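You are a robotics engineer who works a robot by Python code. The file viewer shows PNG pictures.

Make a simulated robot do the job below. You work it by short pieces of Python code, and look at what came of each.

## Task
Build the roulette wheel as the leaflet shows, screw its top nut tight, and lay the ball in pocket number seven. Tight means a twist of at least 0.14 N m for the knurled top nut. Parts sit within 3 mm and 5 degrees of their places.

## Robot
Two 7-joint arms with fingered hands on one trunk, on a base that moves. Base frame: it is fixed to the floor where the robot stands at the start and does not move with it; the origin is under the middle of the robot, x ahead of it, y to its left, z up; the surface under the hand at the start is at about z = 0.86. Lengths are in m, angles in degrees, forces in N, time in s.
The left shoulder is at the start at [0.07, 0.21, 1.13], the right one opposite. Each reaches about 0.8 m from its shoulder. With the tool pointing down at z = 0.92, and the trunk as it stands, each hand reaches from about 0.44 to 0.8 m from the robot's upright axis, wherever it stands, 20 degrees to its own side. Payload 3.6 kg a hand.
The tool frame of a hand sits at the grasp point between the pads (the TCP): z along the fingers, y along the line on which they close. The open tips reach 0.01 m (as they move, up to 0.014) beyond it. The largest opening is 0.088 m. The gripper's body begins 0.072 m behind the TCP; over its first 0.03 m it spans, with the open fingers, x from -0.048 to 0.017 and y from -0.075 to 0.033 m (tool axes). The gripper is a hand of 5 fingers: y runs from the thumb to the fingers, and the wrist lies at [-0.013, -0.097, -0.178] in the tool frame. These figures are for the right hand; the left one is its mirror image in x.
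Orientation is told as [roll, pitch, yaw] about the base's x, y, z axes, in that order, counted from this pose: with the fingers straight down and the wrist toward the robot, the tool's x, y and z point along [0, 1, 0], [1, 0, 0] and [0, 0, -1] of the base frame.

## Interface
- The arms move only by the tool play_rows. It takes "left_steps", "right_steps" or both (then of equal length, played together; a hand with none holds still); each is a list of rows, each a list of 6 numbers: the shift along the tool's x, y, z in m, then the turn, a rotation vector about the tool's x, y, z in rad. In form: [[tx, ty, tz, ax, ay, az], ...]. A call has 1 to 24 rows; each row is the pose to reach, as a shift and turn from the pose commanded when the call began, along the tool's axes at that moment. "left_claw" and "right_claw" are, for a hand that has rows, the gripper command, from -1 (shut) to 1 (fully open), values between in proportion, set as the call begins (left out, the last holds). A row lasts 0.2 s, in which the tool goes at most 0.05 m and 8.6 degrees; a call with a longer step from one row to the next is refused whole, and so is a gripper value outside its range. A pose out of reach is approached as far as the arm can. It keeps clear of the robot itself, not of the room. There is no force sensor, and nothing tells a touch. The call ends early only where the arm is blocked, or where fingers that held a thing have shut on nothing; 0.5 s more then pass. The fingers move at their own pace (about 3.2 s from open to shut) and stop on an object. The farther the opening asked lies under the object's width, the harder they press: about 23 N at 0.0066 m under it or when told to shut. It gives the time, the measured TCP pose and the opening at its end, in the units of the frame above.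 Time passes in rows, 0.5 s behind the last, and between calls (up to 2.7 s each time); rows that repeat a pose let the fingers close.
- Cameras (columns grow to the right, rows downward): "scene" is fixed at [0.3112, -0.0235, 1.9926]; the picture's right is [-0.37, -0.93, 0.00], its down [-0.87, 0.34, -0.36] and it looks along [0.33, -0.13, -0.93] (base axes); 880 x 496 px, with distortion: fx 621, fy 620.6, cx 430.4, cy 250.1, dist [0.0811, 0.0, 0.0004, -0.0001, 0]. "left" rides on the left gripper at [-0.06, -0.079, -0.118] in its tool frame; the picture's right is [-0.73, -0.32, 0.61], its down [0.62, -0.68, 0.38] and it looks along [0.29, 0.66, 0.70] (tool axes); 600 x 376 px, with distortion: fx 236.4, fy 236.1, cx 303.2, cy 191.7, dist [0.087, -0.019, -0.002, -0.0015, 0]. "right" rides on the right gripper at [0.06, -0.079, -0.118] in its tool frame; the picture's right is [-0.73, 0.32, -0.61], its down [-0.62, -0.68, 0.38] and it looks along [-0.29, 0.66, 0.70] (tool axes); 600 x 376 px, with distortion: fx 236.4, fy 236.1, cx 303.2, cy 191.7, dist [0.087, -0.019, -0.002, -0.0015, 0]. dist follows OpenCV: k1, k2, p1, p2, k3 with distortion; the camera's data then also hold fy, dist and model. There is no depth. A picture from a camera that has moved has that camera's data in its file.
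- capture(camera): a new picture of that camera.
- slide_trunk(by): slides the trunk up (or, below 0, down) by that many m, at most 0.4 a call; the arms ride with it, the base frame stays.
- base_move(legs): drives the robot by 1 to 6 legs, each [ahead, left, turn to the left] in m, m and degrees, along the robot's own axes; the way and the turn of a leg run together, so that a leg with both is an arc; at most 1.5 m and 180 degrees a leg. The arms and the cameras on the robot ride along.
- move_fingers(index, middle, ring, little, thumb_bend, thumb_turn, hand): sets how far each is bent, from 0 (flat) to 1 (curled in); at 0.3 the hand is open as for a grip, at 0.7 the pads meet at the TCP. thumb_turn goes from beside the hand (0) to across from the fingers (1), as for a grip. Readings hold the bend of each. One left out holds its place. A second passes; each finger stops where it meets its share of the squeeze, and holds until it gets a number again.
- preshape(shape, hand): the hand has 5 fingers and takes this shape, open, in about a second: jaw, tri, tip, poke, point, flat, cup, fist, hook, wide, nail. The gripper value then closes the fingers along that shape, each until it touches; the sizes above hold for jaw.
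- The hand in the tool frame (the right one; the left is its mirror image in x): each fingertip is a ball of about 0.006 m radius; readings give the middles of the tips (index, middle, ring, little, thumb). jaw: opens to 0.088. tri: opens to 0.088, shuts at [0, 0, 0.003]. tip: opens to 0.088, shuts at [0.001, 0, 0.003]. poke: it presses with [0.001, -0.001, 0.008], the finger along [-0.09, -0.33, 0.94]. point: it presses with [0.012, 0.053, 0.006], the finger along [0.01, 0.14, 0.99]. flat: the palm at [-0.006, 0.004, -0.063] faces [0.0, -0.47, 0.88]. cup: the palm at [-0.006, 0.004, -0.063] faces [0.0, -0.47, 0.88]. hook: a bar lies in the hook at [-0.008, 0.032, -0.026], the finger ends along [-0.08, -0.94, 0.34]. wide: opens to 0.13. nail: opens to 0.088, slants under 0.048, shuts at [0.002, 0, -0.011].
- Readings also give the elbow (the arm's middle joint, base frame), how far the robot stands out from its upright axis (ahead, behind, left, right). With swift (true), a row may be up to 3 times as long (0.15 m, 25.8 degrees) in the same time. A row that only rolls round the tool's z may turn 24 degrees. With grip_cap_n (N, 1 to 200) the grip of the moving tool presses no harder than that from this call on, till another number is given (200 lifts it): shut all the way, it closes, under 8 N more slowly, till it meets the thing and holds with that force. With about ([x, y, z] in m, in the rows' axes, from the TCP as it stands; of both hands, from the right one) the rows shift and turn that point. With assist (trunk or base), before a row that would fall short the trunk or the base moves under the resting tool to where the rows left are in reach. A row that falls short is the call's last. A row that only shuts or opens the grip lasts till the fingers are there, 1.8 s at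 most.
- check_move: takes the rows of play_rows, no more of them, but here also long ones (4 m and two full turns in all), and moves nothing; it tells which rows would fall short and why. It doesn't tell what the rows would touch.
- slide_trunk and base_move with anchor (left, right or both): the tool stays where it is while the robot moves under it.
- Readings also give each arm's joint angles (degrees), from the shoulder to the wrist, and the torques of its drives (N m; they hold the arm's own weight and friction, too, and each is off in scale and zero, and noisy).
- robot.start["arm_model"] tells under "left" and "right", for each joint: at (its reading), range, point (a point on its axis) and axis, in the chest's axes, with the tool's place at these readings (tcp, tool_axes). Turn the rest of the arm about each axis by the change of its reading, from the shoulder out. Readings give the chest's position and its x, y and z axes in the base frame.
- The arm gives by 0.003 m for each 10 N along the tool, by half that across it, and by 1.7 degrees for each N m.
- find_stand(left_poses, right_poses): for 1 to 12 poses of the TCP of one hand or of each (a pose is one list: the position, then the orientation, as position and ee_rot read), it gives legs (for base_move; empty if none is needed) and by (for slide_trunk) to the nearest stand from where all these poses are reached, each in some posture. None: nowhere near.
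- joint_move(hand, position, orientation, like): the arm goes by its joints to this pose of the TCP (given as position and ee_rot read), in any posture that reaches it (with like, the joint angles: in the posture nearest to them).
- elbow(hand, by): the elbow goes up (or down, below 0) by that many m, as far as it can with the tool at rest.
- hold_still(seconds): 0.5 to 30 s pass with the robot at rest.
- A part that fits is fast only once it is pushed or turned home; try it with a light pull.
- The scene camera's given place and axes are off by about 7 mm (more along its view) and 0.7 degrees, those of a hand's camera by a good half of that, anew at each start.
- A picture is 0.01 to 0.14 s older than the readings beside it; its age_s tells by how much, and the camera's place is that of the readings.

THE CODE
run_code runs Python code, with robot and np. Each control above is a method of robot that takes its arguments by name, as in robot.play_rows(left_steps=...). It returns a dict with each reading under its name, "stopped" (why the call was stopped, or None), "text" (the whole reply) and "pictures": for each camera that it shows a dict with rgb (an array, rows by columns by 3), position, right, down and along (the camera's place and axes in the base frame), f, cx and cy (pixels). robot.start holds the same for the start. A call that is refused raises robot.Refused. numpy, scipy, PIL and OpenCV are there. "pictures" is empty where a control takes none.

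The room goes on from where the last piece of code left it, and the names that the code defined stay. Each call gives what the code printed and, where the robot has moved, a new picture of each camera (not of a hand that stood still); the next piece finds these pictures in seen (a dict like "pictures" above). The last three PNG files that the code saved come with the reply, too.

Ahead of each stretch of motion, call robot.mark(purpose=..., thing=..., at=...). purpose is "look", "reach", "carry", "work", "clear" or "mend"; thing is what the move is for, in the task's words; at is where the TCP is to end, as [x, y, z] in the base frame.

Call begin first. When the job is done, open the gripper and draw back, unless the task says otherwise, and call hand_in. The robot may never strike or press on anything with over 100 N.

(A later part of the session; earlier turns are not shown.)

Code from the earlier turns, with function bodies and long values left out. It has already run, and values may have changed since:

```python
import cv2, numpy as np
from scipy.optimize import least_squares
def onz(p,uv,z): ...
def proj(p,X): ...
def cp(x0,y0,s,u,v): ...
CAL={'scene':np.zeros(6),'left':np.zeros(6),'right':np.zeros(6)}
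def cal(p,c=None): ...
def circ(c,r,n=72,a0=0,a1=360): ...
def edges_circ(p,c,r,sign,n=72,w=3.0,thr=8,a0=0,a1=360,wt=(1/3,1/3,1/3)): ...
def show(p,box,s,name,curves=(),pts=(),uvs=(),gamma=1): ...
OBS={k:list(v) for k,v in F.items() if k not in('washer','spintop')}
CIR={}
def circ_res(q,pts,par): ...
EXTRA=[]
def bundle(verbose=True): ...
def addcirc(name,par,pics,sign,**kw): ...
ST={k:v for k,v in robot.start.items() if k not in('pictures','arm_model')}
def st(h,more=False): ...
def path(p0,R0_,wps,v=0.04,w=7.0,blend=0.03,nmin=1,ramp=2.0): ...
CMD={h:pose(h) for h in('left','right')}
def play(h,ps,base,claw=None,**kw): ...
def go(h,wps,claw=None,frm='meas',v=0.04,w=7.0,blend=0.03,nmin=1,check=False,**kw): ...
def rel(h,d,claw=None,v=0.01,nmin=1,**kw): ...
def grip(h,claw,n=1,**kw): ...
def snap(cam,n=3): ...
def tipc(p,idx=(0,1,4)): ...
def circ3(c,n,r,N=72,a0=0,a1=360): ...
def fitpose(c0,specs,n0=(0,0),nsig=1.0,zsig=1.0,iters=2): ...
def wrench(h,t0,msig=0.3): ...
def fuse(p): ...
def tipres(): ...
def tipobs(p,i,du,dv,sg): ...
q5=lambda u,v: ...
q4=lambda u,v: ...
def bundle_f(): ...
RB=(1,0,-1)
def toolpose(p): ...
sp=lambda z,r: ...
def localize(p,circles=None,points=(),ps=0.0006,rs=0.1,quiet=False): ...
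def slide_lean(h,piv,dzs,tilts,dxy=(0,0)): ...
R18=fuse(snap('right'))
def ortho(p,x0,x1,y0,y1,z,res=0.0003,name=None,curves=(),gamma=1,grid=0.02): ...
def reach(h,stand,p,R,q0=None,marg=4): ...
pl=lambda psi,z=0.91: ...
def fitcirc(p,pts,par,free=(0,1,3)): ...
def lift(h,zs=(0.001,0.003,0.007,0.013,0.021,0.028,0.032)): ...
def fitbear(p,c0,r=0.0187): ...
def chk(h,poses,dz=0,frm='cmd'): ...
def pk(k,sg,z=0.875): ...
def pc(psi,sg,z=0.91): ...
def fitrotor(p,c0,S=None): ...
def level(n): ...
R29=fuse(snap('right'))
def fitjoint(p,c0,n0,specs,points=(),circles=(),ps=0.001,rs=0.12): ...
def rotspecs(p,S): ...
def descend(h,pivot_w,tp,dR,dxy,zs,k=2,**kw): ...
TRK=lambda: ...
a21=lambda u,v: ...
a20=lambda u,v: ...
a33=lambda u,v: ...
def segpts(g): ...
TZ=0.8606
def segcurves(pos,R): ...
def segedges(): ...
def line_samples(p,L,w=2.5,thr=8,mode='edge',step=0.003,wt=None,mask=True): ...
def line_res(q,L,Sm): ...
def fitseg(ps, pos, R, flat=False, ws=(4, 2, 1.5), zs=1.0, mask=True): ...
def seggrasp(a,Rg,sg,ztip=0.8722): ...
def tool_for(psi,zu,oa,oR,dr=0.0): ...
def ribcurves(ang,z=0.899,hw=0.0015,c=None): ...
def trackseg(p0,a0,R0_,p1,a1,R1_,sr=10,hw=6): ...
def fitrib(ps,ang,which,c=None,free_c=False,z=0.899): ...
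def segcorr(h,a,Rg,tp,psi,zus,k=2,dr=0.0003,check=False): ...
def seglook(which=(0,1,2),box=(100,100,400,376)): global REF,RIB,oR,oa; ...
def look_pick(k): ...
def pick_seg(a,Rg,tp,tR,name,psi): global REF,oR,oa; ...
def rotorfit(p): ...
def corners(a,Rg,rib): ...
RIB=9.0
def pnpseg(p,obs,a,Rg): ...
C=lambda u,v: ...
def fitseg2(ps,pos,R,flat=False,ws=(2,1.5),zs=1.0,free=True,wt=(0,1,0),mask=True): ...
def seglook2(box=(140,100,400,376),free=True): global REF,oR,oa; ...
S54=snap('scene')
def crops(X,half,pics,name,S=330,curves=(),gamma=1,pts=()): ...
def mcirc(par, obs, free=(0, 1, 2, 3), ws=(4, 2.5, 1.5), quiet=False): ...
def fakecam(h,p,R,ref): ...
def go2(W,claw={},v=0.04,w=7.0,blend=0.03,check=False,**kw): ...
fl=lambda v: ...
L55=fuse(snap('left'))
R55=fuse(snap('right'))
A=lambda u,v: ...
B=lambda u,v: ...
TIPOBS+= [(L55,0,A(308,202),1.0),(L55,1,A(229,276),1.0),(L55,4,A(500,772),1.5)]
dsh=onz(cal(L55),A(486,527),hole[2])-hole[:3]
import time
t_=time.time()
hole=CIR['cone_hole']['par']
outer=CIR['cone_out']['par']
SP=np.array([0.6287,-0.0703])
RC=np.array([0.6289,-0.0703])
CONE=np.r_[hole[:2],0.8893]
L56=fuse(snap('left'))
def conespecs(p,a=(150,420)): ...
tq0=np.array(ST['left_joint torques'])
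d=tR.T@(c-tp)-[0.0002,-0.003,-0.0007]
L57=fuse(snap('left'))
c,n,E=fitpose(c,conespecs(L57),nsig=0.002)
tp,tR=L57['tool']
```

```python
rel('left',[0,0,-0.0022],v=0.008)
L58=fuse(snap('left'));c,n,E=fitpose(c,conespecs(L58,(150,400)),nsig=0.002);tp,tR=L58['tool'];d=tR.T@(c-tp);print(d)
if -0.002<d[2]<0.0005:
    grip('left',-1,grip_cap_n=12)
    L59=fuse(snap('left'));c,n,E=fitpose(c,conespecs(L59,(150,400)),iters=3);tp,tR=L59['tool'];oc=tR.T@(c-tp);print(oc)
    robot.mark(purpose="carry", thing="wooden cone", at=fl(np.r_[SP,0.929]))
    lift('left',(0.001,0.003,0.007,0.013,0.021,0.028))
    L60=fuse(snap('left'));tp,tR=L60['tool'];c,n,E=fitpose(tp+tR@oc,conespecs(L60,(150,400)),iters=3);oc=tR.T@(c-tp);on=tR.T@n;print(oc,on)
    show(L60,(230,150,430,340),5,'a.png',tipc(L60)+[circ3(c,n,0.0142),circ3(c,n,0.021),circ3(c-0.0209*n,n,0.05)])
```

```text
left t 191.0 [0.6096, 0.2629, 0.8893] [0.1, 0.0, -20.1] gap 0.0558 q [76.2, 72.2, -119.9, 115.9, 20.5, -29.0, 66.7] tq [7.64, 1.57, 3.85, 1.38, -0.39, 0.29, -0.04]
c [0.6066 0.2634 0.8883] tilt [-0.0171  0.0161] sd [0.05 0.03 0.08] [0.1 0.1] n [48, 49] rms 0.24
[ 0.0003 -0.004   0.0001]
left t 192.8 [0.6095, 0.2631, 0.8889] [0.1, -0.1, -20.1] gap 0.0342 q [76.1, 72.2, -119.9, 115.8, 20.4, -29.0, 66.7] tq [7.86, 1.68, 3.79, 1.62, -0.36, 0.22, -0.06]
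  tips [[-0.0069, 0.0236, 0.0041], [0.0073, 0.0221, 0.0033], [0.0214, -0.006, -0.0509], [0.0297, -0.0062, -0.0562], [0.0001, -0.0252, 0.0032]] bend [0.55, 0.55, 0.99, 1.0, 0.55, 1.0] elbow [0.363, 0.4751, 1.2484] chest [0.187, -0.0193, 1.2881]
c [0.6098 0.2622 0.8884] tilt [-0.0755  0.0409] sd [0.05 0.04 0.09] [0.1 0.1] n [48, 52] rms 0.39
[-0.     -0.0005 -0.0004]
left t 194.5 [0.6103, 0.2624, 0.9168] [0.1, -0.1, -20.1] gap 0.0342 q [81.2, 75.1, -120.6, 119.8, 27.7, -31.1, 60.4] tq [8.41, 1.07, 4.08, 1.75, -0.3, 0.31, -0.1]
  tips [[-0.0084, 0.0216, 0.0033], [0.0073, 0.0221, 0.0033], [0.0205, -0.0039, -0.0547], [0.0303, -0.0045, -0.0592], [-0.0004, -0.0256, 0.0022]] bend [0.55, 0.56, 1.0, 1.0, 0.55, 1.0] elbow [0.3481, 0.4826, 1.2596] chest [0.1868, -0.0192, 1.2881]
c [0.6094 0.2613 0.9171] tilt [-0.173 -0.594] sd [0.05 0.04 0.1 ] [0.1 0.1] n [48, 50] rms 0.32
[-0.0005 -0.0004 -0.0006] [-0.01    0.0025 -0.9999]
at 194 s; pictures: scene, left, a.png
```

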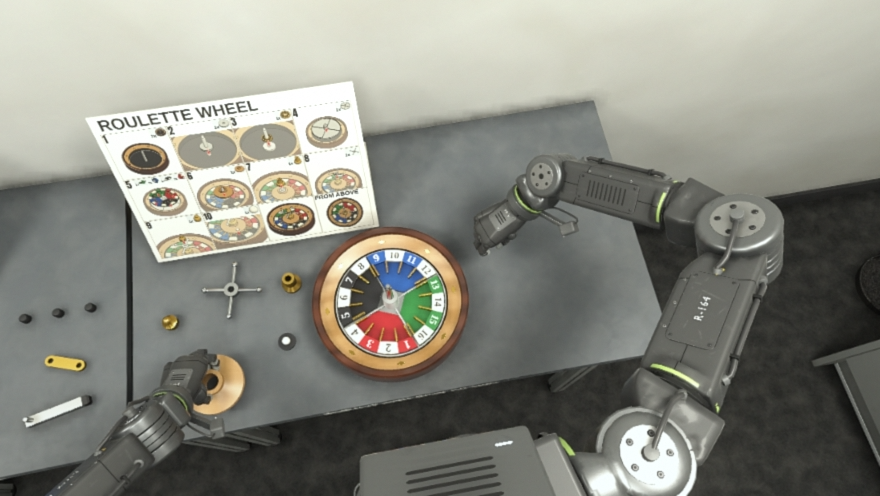

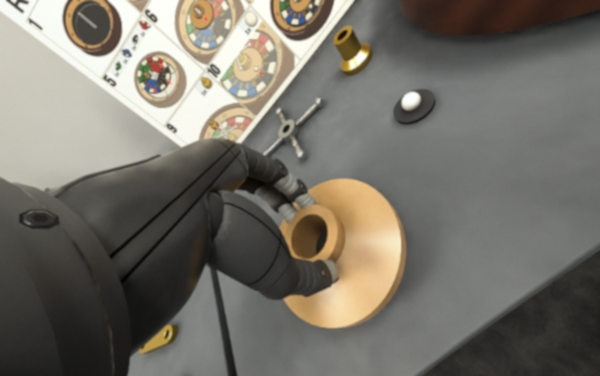

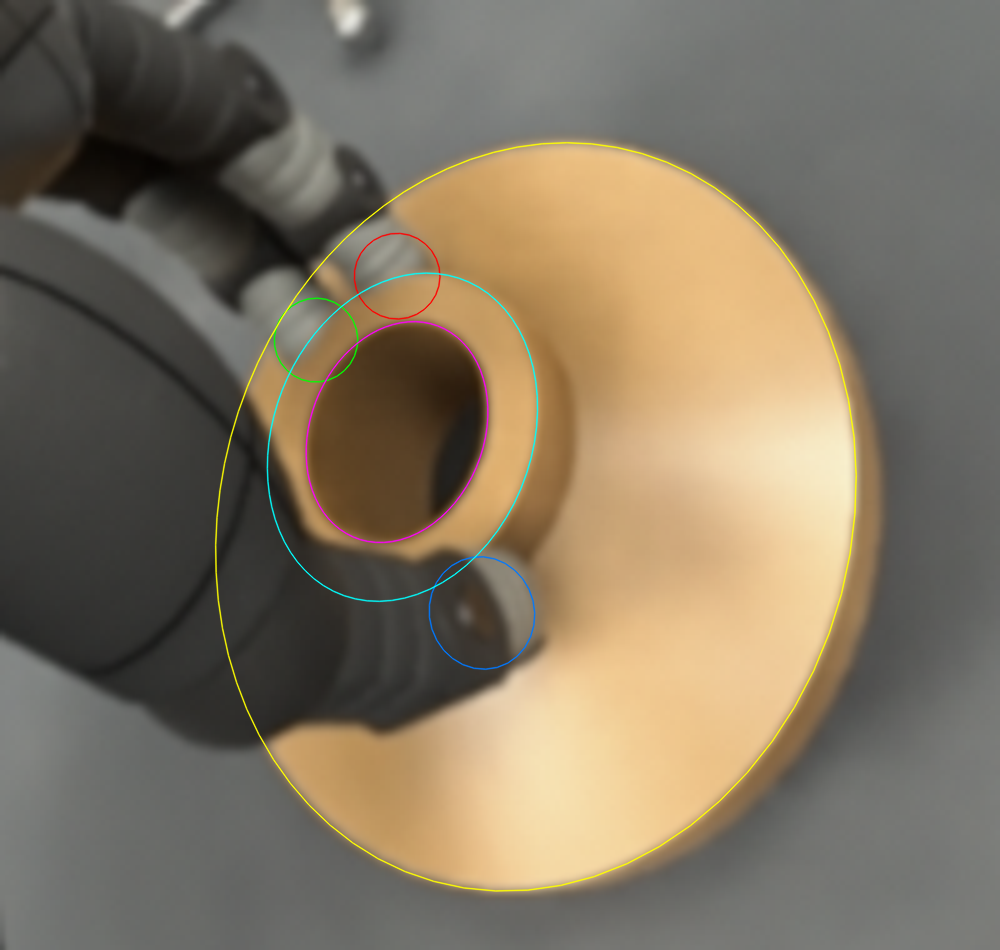

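```python
CMD['left']=(tp,tR)
Rc=level(n)@tR
t1=np.r_[SP,0.937+0.0287]-Rc@oc
wp=[(np.array([0.612,0.20,1.0]),Rc),(np.array([0.62,0.06,1.048]),Rc),(np.r_[t1[:2],1.048],Rc),(t1,Rc)]
go('left',wp,frm='cmd',v=0.028,blend=0.022,check=True);chk('left',wp+[(t1-[0,0,0.04],Rc)])
```

```text
19 rows; every row is in reach
left fingertips at the last pose, as now bent (base frame): [[0.646, -0.085, 0.962], [0.651, -0.071, 0.962], [0.631, -0.048, 1.02], [0.634, -0.038, 1.024], [0.603, -0.062, 0.963]]
   every row is in reach
at 194 s; pictures: scene
```

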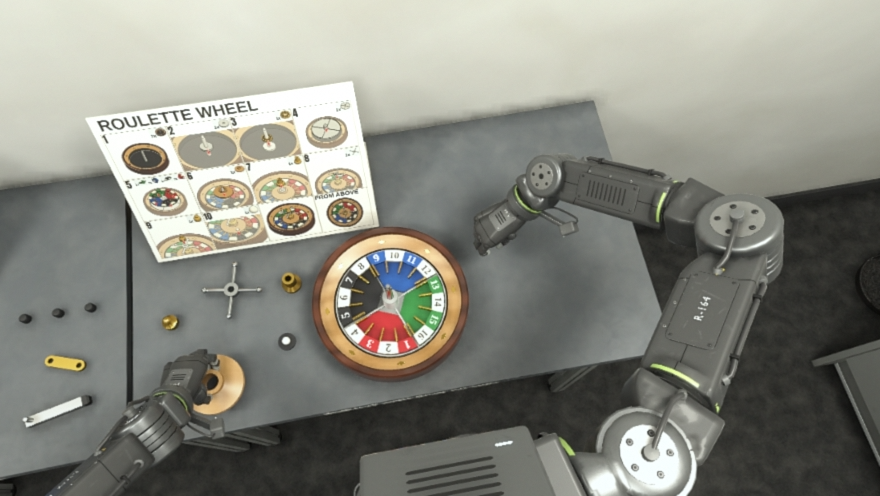

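```python
print(np.round([p for p,_ in path(*CMD['left'],wp,0.028,7,0.022)][-9:],4))
go('left',wp,frm='cmd',v=0.028,blend=0.022)
L61=fuse(snap('left'));R61=fuse(snap('right'));S61=snap('scene')
tp,tR=localize(L61,TRK(),ps=0.001)
c,n,E=fitpose(tp+tR@oc,conespecs(L61,(150,400)),iters=3);print(tR.T@(c-tp))
show(L61,(200,130,430,340),5,'a.png',[circ3(c,n,0.0142),circ3(c-0.0209*n,n,0.05),sp(0.9922,0.003),sp(0.975,0.006)])
show(R61,(320,0,480,150),7,'b.png',[circ3(c,n,0.021),circ3(c-0.0209*n,n,0.05),sp(0.9922,0.003),sp(0.931,0.0135)])
```

```text
[[ 0.6216  0.0381  1.048 ]
 [ 0.6235  0.0108  1.048 ]
 [ 0.6254 -0.0165  1.048 ]
 [ 0.6274 -0.0438  1.048 ]
 [ 0.6289 -0.0652  1.0421]
 [ 0.6293 -0.07    1.0196]
 [ 0.6293 -0.07    0.9922]
 [ 0.6293 -0.07    0.9718]
 [ 0.6293 -0.07    0.9651]]
left t 199.4 [0.6266, -0.0707, 0.965] [-0.3, 0.0, -20.0] gap 0.0341 q [85.0, 15.4, -113.0, 111.3, 35.8, -66.9, 94.8] tq [13.27, -0.62, 4.81, 1.14, -0.7, -0.08, -0.05]
own [0.85 0.27 1.43] [-0.04  0.47  0.  ] sd [0.57 0.38 0.4 ] n [68] med 0.13
c [ 0.627  -0.0715  0.9669] tilt [0.4791 0.0246] sd [0.07 0.04 0.13] [0.2 0.2] n [45, 45] rms 0.7
[-0.0004 -0.0004 -0.0005]
at 199 s; pictures: scene, left, a.png, b.png
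```

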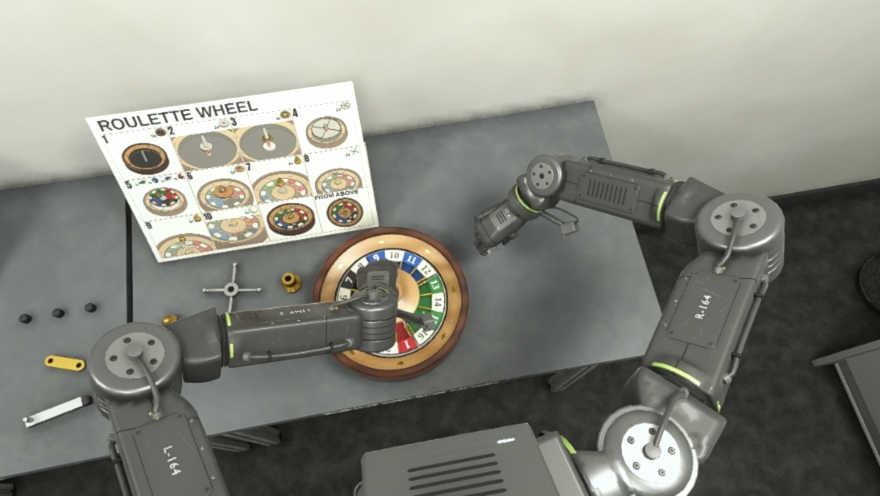

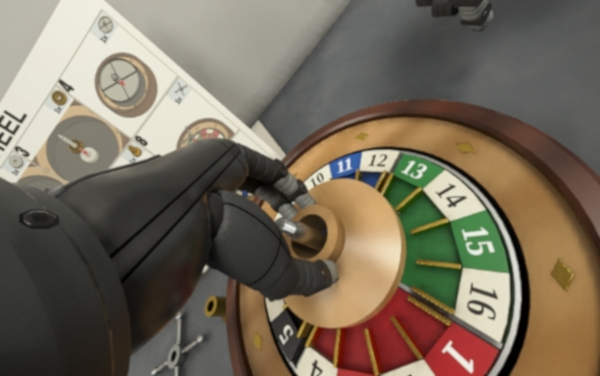

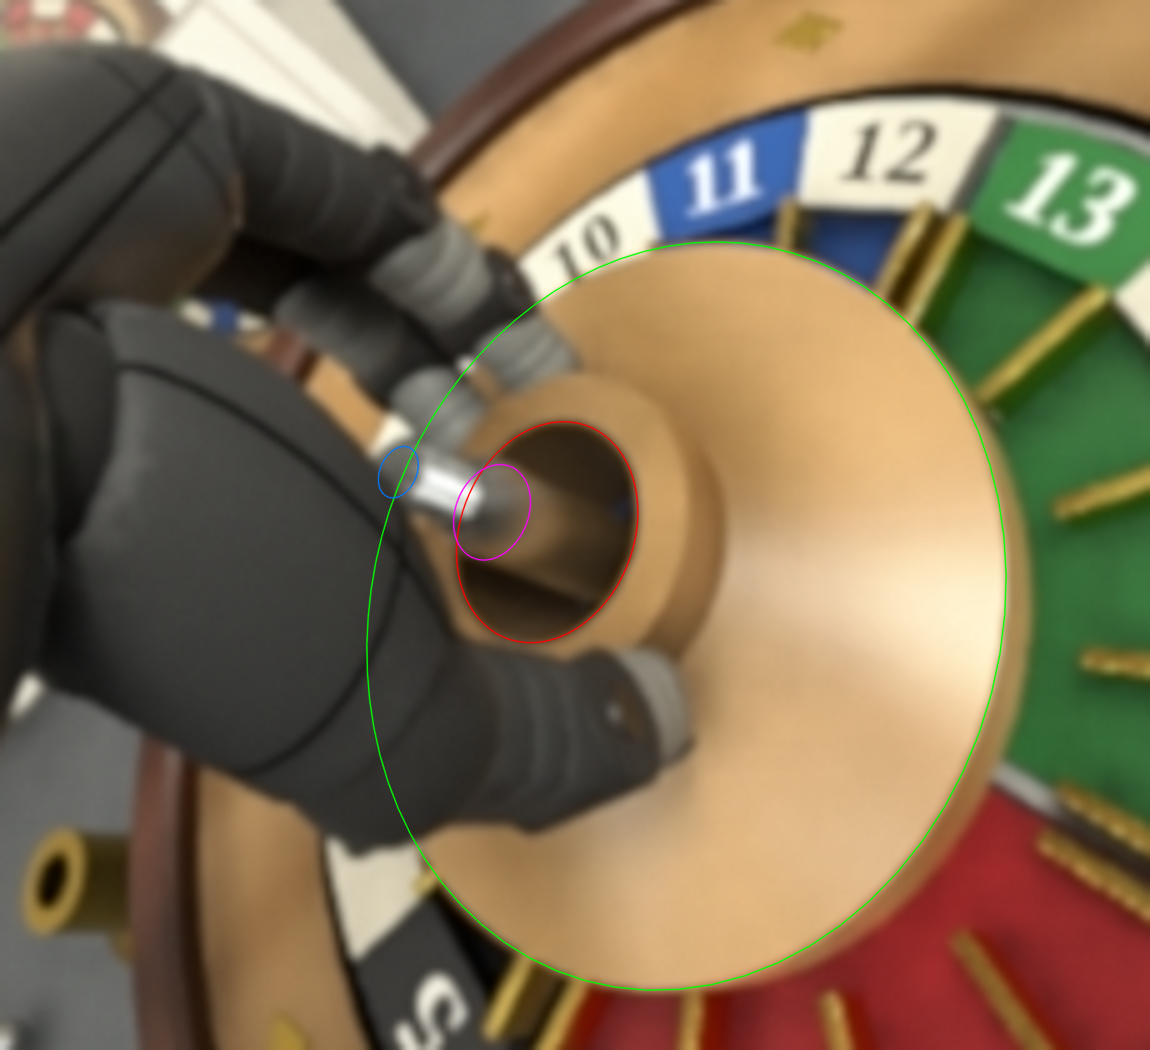

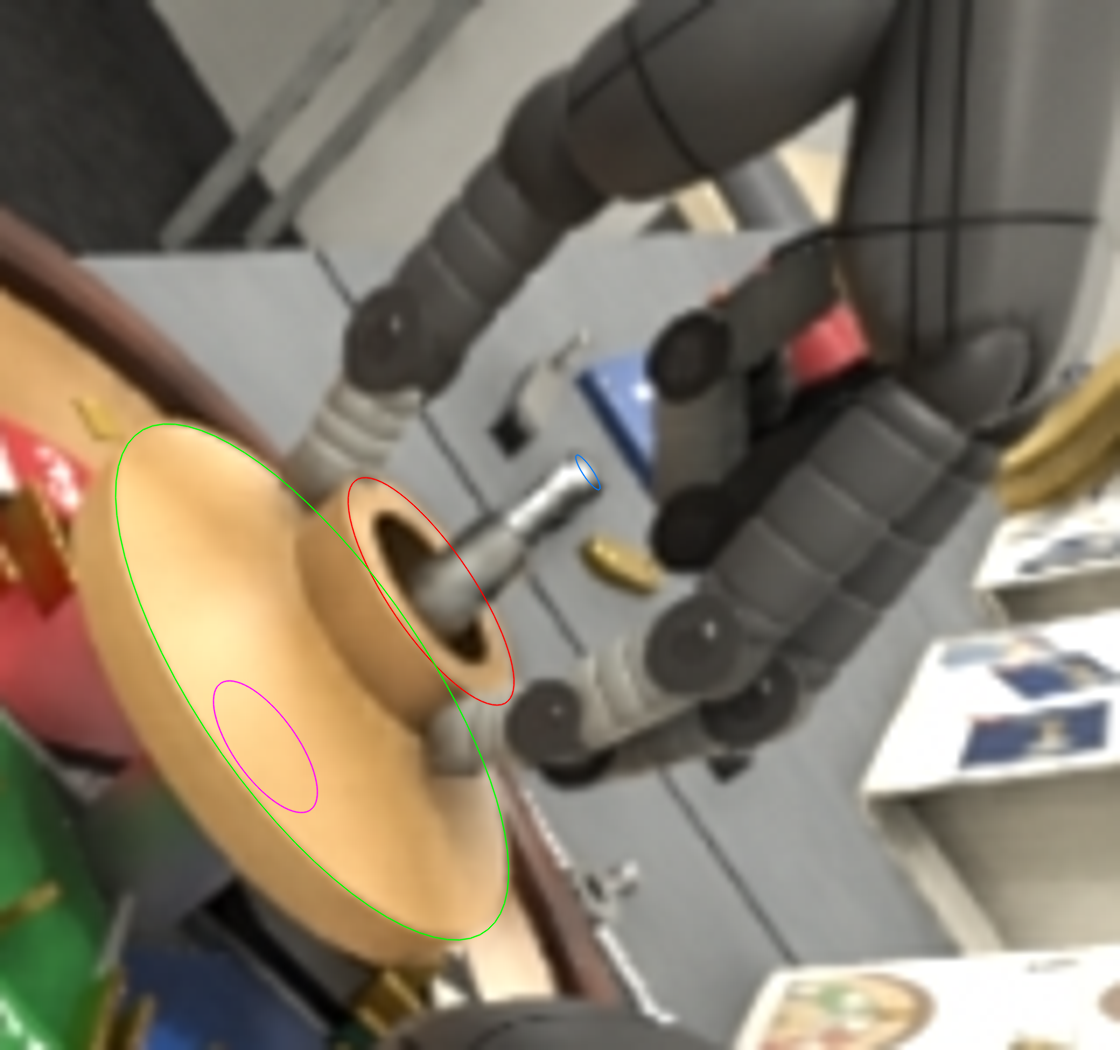

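```python
def rob(r,k=2): return np.sign(r)*np.sqrt(k*k*np.log1p(r*r/k/k))
def loc2(p,points=(),ps=0.001,rs=0.15,circles=None,quiet=False):
    circles=circles or TRK();p['own']=np.zeros(6)
    for it in range(3):
        E=[edges_circ(p,par[:3],par[3],sg,**kw) for par,sg,kw in circles]
        def f(x):
            p['own']=x;q=cal(p)
            return np.concatenate([rob(circ_res(q,e,par)/0.3)*min(1,np.sqrt(20/len(e))) for e,(par,_,_) in zip(E,circles) if len(e)]+[(proj(q,X)-uv)/0.3 for X,uv in points]+[x/np.r_[[ps]*3,[np.radians(rs)]*3]])
        s=least_squares(f,p['own'],x_scale=0.001);p['own']=s.x
    sd=np.sqrt(np.diag(np.linalg.pinv(s.jac.T@s.jac)))
    if not quiet: print('own',np.round(s.x[:3]*1000,2),np.round(np.degrees(s.x[3:]),2),'sd',np.round(sd[:3]*1000,2),'n',[len(e) for e in E],'med',round(float(np.median(np.abs(circ_res(cal(p),E[0],circles[0][0])))),2))
    return toolpose(p)
loc2(R55);show(R55,(340,50,420,130),12,'b.png',[sp(0.9922,0.003),sp(0.98,0.004),sp(0.974,0.006),sp(0.931,0.006),sp(0.931,0.0135)])
print(R55['position'],R61['position'])
loc2(R61);tp,tR=loc2(L61)
c,n,E=fitpose(tp+tR@oc,conespecs(L61,(180,380)),iters=3)
rs_=[dict(p=R61,r=0.0142,sign=1,kw=dict(N=36,w=2)),dict(p=R61,r=0.05,dz=-0.0209,sign=-1,kw=dict(N=40,w=1.5,a0=150,a1=380,thr=8))]
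c2,n2,E=fitpose(c,rs_,iters=2)
c3,n3,E=fitpose(c,rs_+conespecs(L61,(180,380)),iters=2)
show(R61,(370,10,470,110),10,'a.png',[sp(z,0.003) for z in (0.9922,1.02,1.025,1.03,1.035)])
```

```text
own [ 0.97  1.66 -0.63] [-0.31  0.35 -0.08] sd [0.64 0.59 0.72] n [73] med 0.32
[ 0.5891 -0.3594  1.0524] [ 0.59   -0.361   1.0519]
own [ 0.13 -0.36 -0.11] [-0.03  0.06 -0.02] sd [0.65 0.71 0.72] n [51] med 0.2
own [-0.31  0.07  0.69] [0.   0.11 0.01] sd [0.39 0.49 0.32] n [68] med 0.2
c [ 0.6266 -0.0716  0.9667] tilt [0.1899 0.1472] sd [0.08 0.04 0.14] [0.2 0.2] n [45, 46] rms 0.72
c [ 0.6266 -0.0713  0.9665] tilt [ 0.3536 -0.3995] sd [0.11 0.7  0.23] [0.1 0.2] n [32, 34] rms 0.18
c [ 0.6267 -0.0716  0.9666] tilt [ 0.309  -0.0907] sd [0.04 0.04 0.05] [0.1 0.1] n [32, 34, 45, 46] rms 0.59
at 199 s; pictures: b.png, a.png
```

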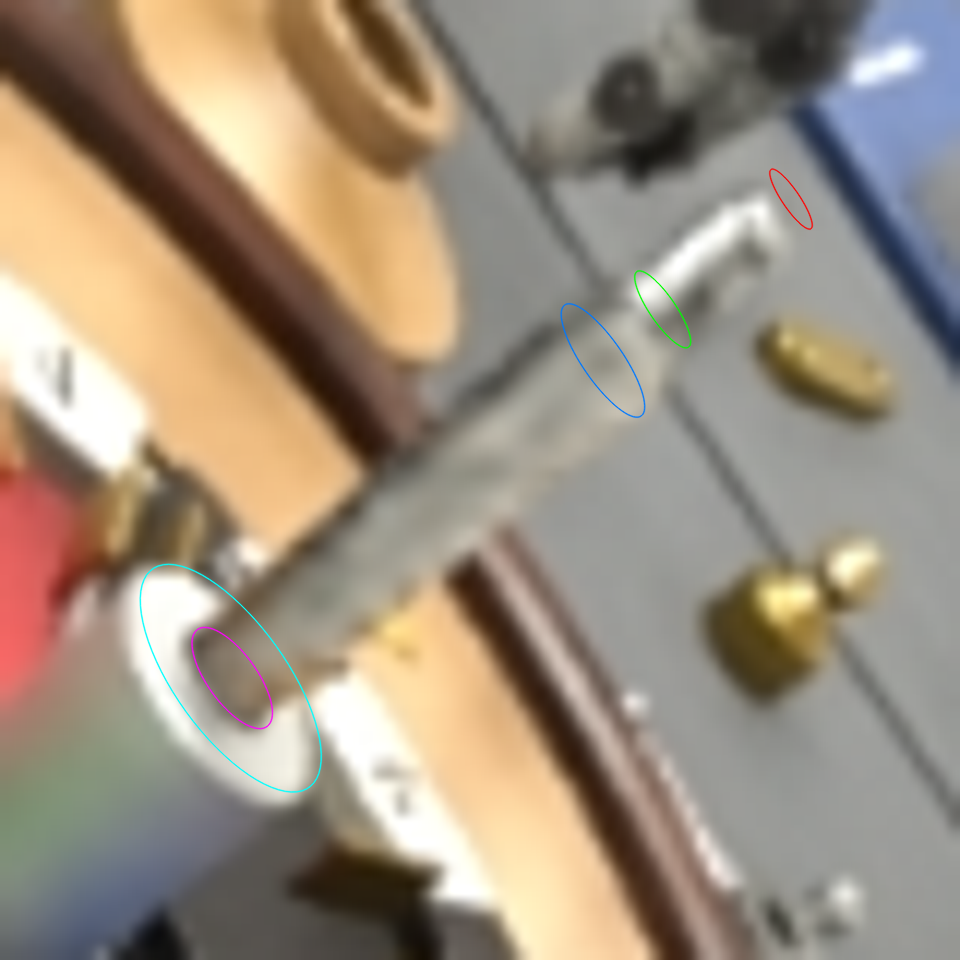

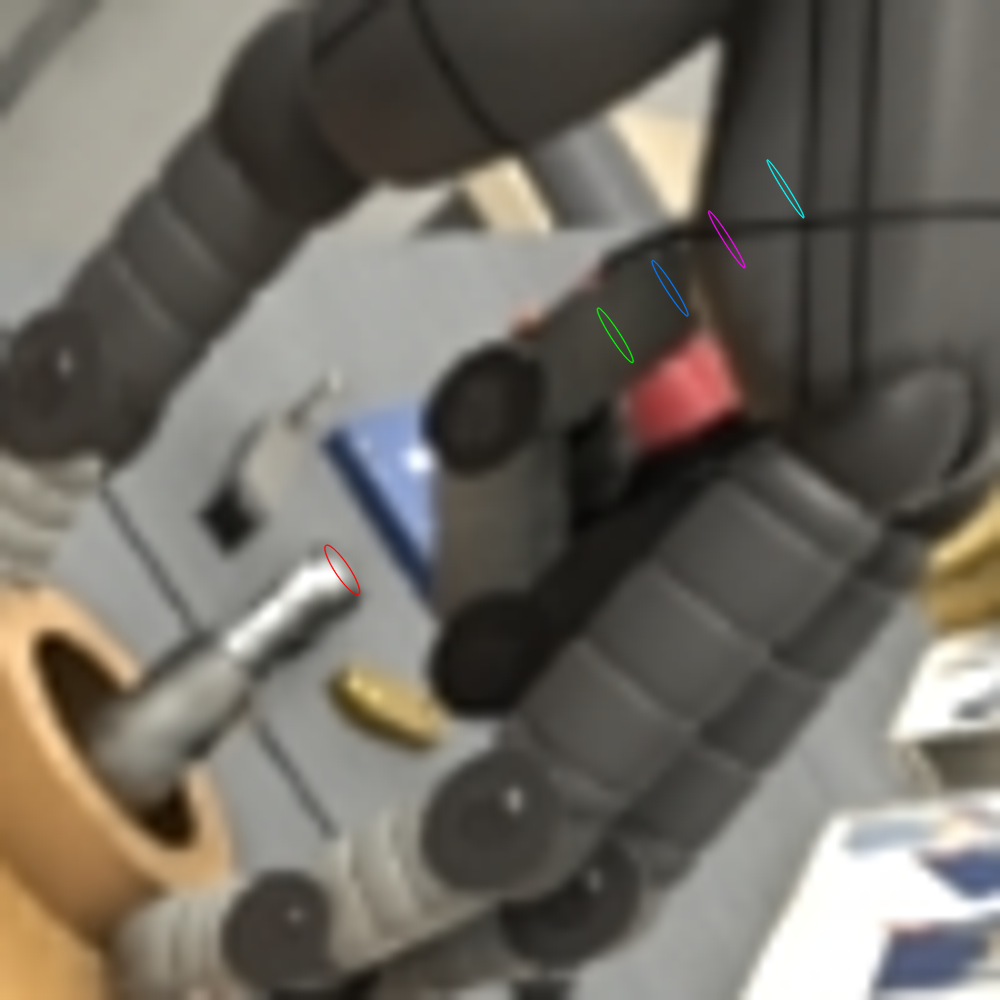

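```python
tq0=np.array(ST['left_joint torques'])
descend('left',c3,tp,np.eye(3),RC-c3[:2],(0.001,0.003,0.005,0.008,0.011,0.014),k=1)
wrench('left',tq0,0.1)
L62=fuse(snap('left'));tp,tR=loc2(L62)
c,n,E=fitpose(tp+tR@oc,conespecs(L62,(180,380)),iters=3);d=tR.T@(c-tp);print(d)
if c[2]<c3[2]-0.012 and abs(n[2])>0.9995:
    descend('left',c,tp,np.eye(3),(RC-c[:2])*0.7,(0.003,0.009,0.015,0.019,0.0205),k=1)
    wrench('left',tq0,0.1)
    L62=fuse(snap('left'));tp,tR=loc2(L62)
    c,n,E=fitpose(tp+tR@oc,conespecs(L62,(180,380)),iters=3);d=tR.T@(c-tp);print(d)
R62=fuse(snap('right'));loc2(R62)
show(R62,(300,30,440,160),7,'b.png',[circ3(c,n,0.021),circ3(c-0.0209*n,n,0.05),sp(0.9922,0.003),sp(0.931,0.0135)])
```

```text
left t 201.0 [0.6296, -0.0675, 0.9525] [-0.3, 0.0, -20.0] gap 0.0341 q [83.2, 15.6, -113.8, 109.7, 33.9, -65.7, 94.6] tq [12.59, -1.55, 4.86, 0.84, -0.67, -0.09, -0.04]
F [-0.5  1.6  1.4] M [-0.161  0.012 -0.097] res [ 1.3  2.3 -1.2  0.8 -0.4  1.3  0.3]
own [0.41 0.28 0.04] [0.06 0.1  0.01] sd [0.37 0.47 0.31] n [64] med 0.19
c [ 0.6298 -0.0685  0.9526] tilt [0.6219 1.2008] sd [0.07 0.04 0.13] [0.1 0.2] n [39, 52] rms 0.39
[-0.0004 -0.0004 -0.0006]
left t 202.4 [0.6301, -0.0685, 0.9329] [-0.4, -0.2, -20.1] gap 0.0342 q [80.7, 15.0, -114.5, 107.6, 31.1, -64.8, 95.1] tq [10.36, -0.28, 2.33, -0.01, 0.07, -0.39, -0.18]
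F [-1.1 -0.2  7.8] M [-0.177 -0.136 -0.063] res [ 1.   1.8 -2.   1.7 -1.5  0.8  1. ]
own [-0.05  0.2   1.37] [0.01 0.09 0.01] sd [0.32 0.44 0.31] n [68] med 0.2
c [ 0.6284 -0.0708  0.9351] tilt [-1.6936 -3.2128] sd [0.07 0.06 0.15] [0.1 0.2] n [24, 52] rms 0.33
[-0.0013 -0.0008 -0.0008]
own [ 0.68  0.52 -0.22] [-0.13  0.16 -0.07] sd [0.65 0.69 0.72] n [56] med 0.21
at 202 s; pictures: scene, left, b.png
```

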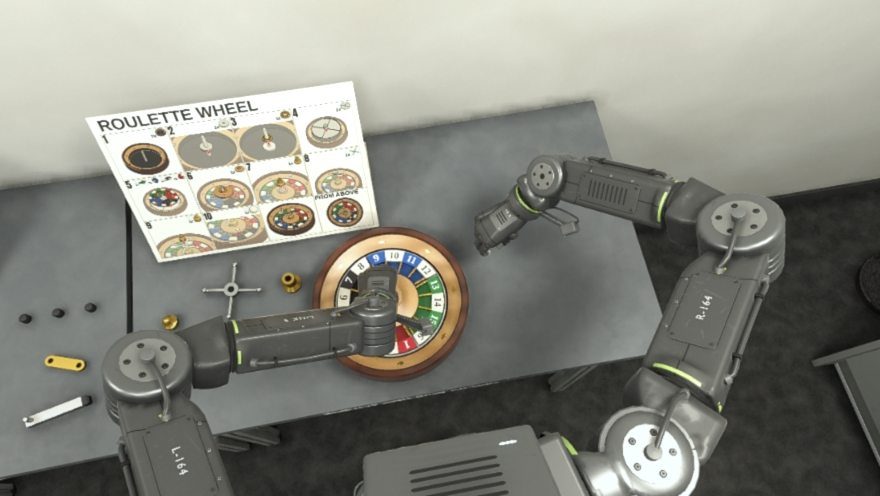

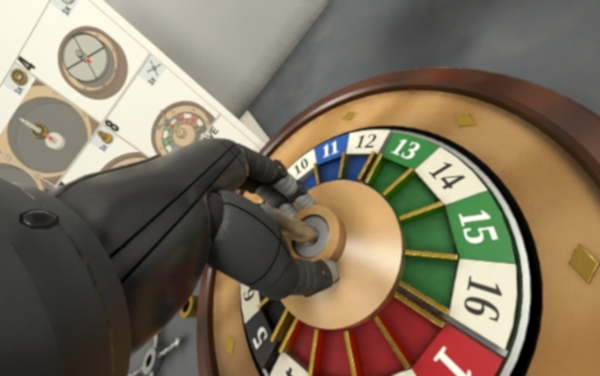

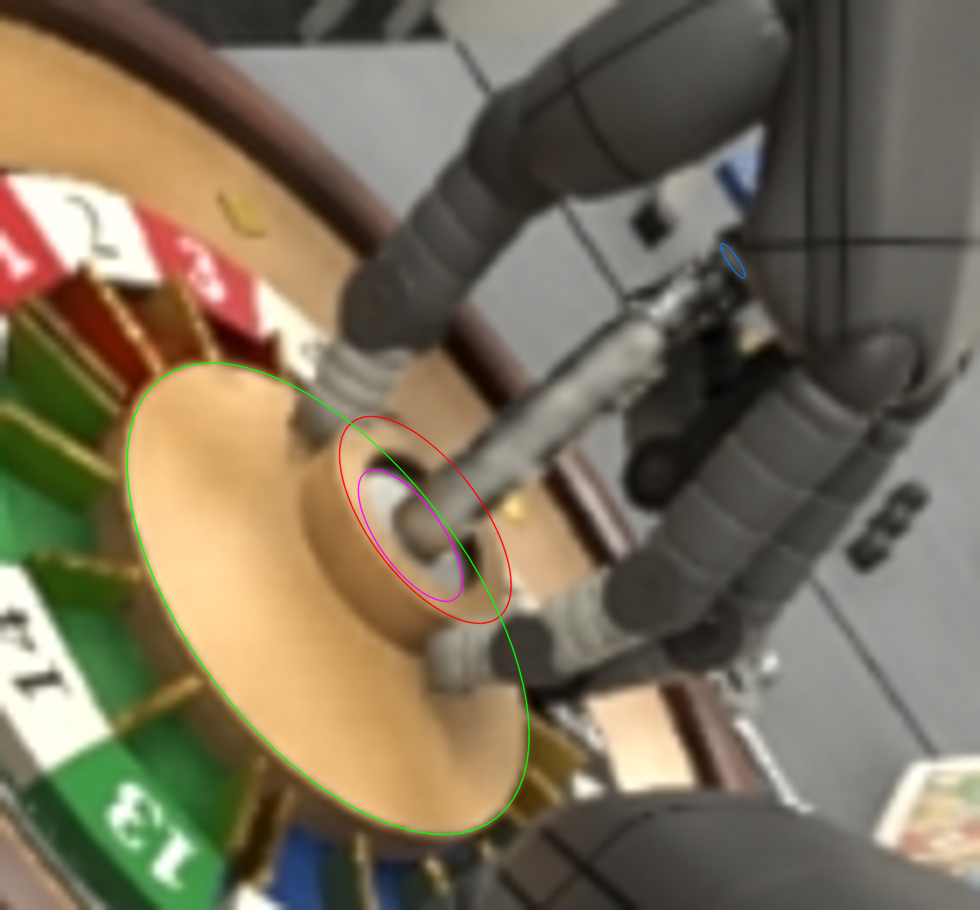

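```python
def conespecs2(L,R): return [dict(p=L,r=0.05,dz=-0.0209,sign=-1,kw=dict(N=40,w=2,a0=170,a1=290,thr=5)),dict(p=L,r=0.05,dz=-0.0209,sign=-1,kw=dict(N=30,w=2,a0=300,a1=375,thr=12,wt=RB)),dict(p=L,r=0.021,sign=-1,kw=dict(N=16,w=2,a0=190,a1=290,thr=4)),dict(p=R,r=0.05,dz=-0.0209,sign=-1,kw=dict(N=40,w=1.5,a0=150,a1=380,thr=8)),dict(p=R,r=0.021,sign=-1,kw=dict(N=20,w=1.5,a0=190,a1=330,thr=4))]
c,n,E=fitpose(c,conespecs2(L62,R62),iters=3);print(tp,CMD['left'][0],tR.T@(c-tp))
fr=[np.r_[RC,0.9093]+0.0513*np.array([np.cos(t),np.sin(t),0]) for t in np.radians(RIB+22.5*np.arange(16))]
show(L62,(230,140,450,360),5,'a.png',[circ3(c,n,0.021),circ3(c-0.0209*n,n,0.05)])
show(R62,(300,30,440,160),7,'b.png',[circ3(c,n,0.021),circ3(c-0.0209*n,n,0.05)])
show(R62,(380,45,425,90),20,'c.png',gamma=0.6)
```

```text
c [ 0.6286 -0.0705  0.9344] tilt [-1.4956 -2.4841] sd [0.05 0.06 0.11] [0.1 0.2] n [40, 13, 16, 40, 17] rms 0.23
[ 0.6296 -0.0698  0.9343] [ 0.6308 -0.07    0.9306] [-0.001  -0.0007 -0.0001]
at 202 s; pictures: a.png, b.png, c.png
```

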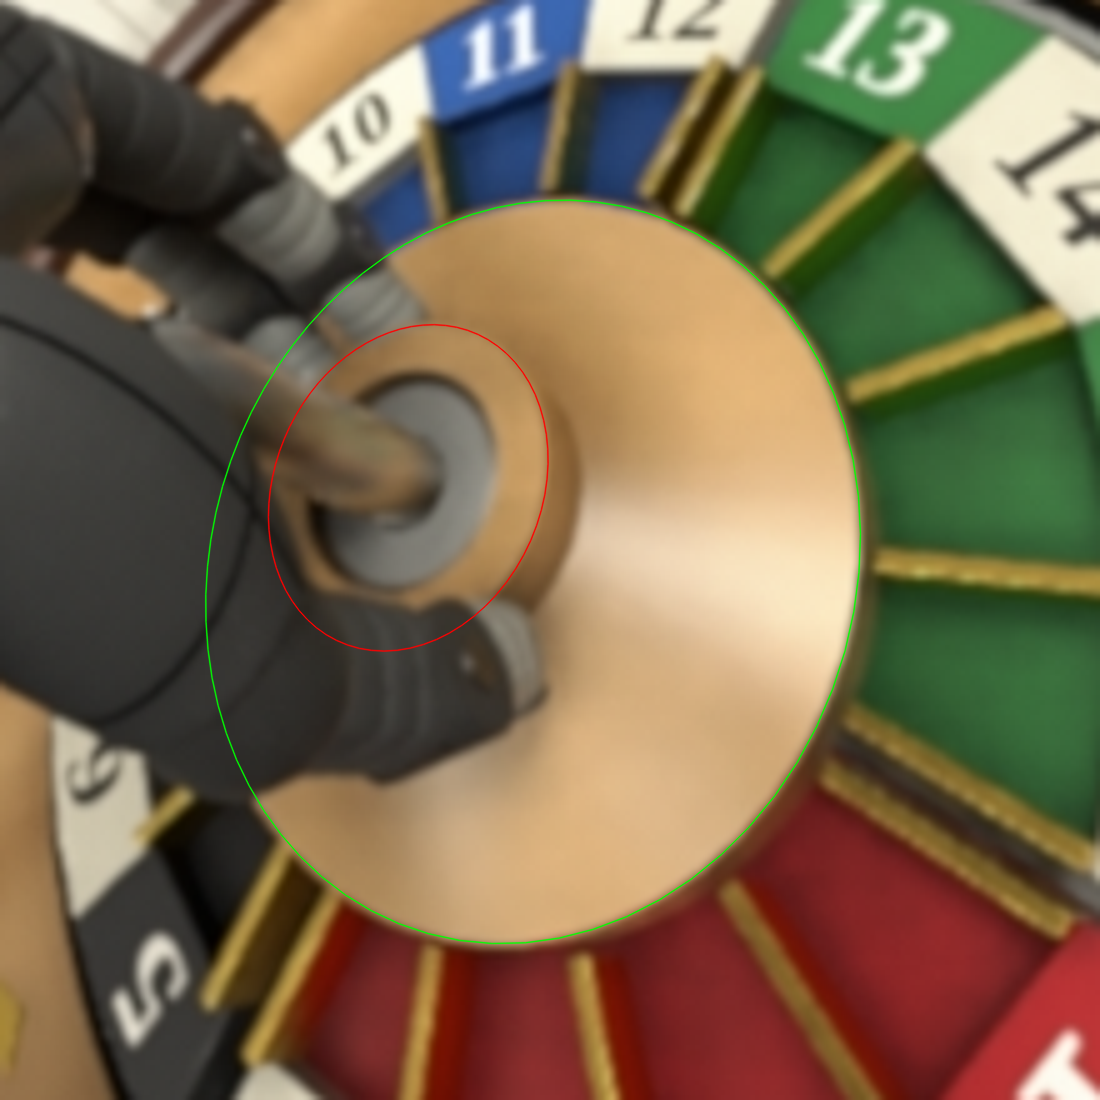

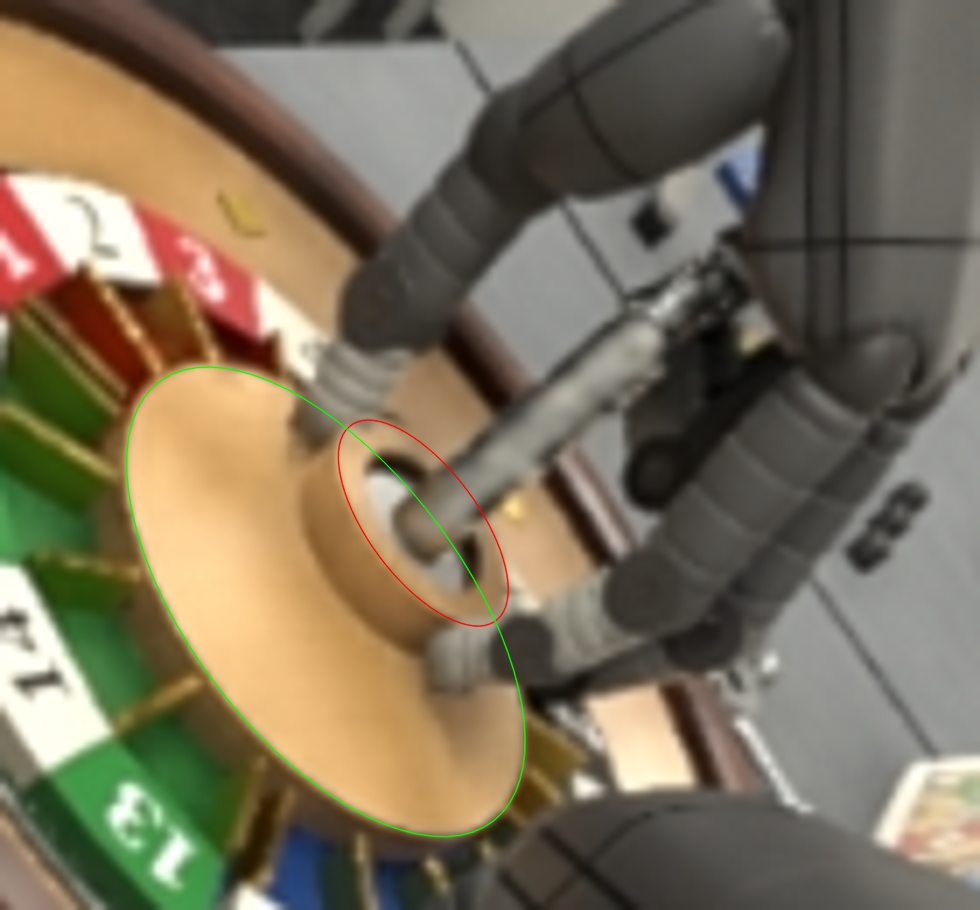

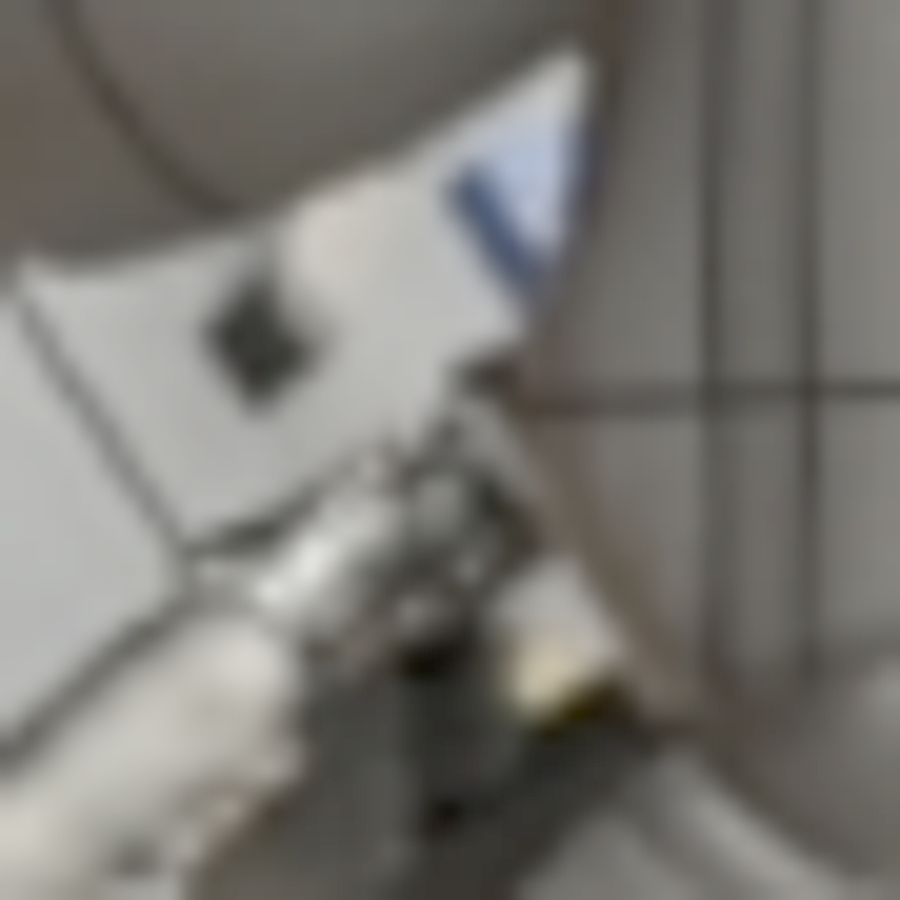

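```python
robot.mark(purpose="mend", thing="wooden cone", at=fl(np.r_[SP,0.932]))
p,R=CMD['left'];u=np.array([-0.0006,-0.0011,0])
play('left',[(p+[0,0,0.003],R),(p+[0,0,0.0045]+u,R),(p+[0,0,0.004]+u,R),(p+[0,0,0.002]+u,R),(p+[0,0,0.0005]+u,R)],CMD['left']);st('left')
wrench('left',tq0,0.1)
L63=fuse(snap('left'));tp,tR=loc2(L63);R63=fuse(snap('right'));loc2(R63)
c,n,E=fitpose(tp+tR@oc,conespecs2(L63,R63),iters=4);print(tp,CMD['left'][0],tR.T@(c-tp))
show(L63,(230,140,450,360),5,'a.png',[circ3(c,n,0.021),circ3(c-0.0209*n,n,0.05)])
show(R63,(300,30,440,160),7,'b.png',[circ3(c,n,0.021),circ3(c-0.0209*n,n,0.05)])
```

```text
left t 203.7 [0.6289, -0.0696, 0.9339] [-0.4, -0.2, -20.1] gap 0.0339 q [81.2, 14.6, -115.0, 107.8, 31.4, -64.8, 95.7] tq [10.4, -0.53, 2.54, 0.88, -0.01, -0.22, -0.07]
F [ 0.5 -0.2  6.4] M [-0.058  0.006 -0.091] res [ 1.1  0.9 -0.8  0.3 -0.1  0.7  0. ]
own [ 0.01 -0.17  0.84] [-0.02  0.09 -0.01] sd [0.32 0.44 0.31] n [67] med 0.19
own [ 0.62  0.08 -0.15] [-0.1   0.11 -0.07] sd [0.65 0.71 0.72] n [54] med 0.29
c [ 0.628  -0.0712  0.9343] tilt [-1.7047 -3.6648] sd [0.05 0.06 0.1 ] [0.1 0.1] n [40, 14, 15, 40, 17] rms 0.2
[ 0.6287 -0.0707  0.9344] [ 0.6302 -0.0711  0.9311] [-0.0007 -0.0005  0.0001]
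at 204 s; pictures: scene, a.png, b.png
```

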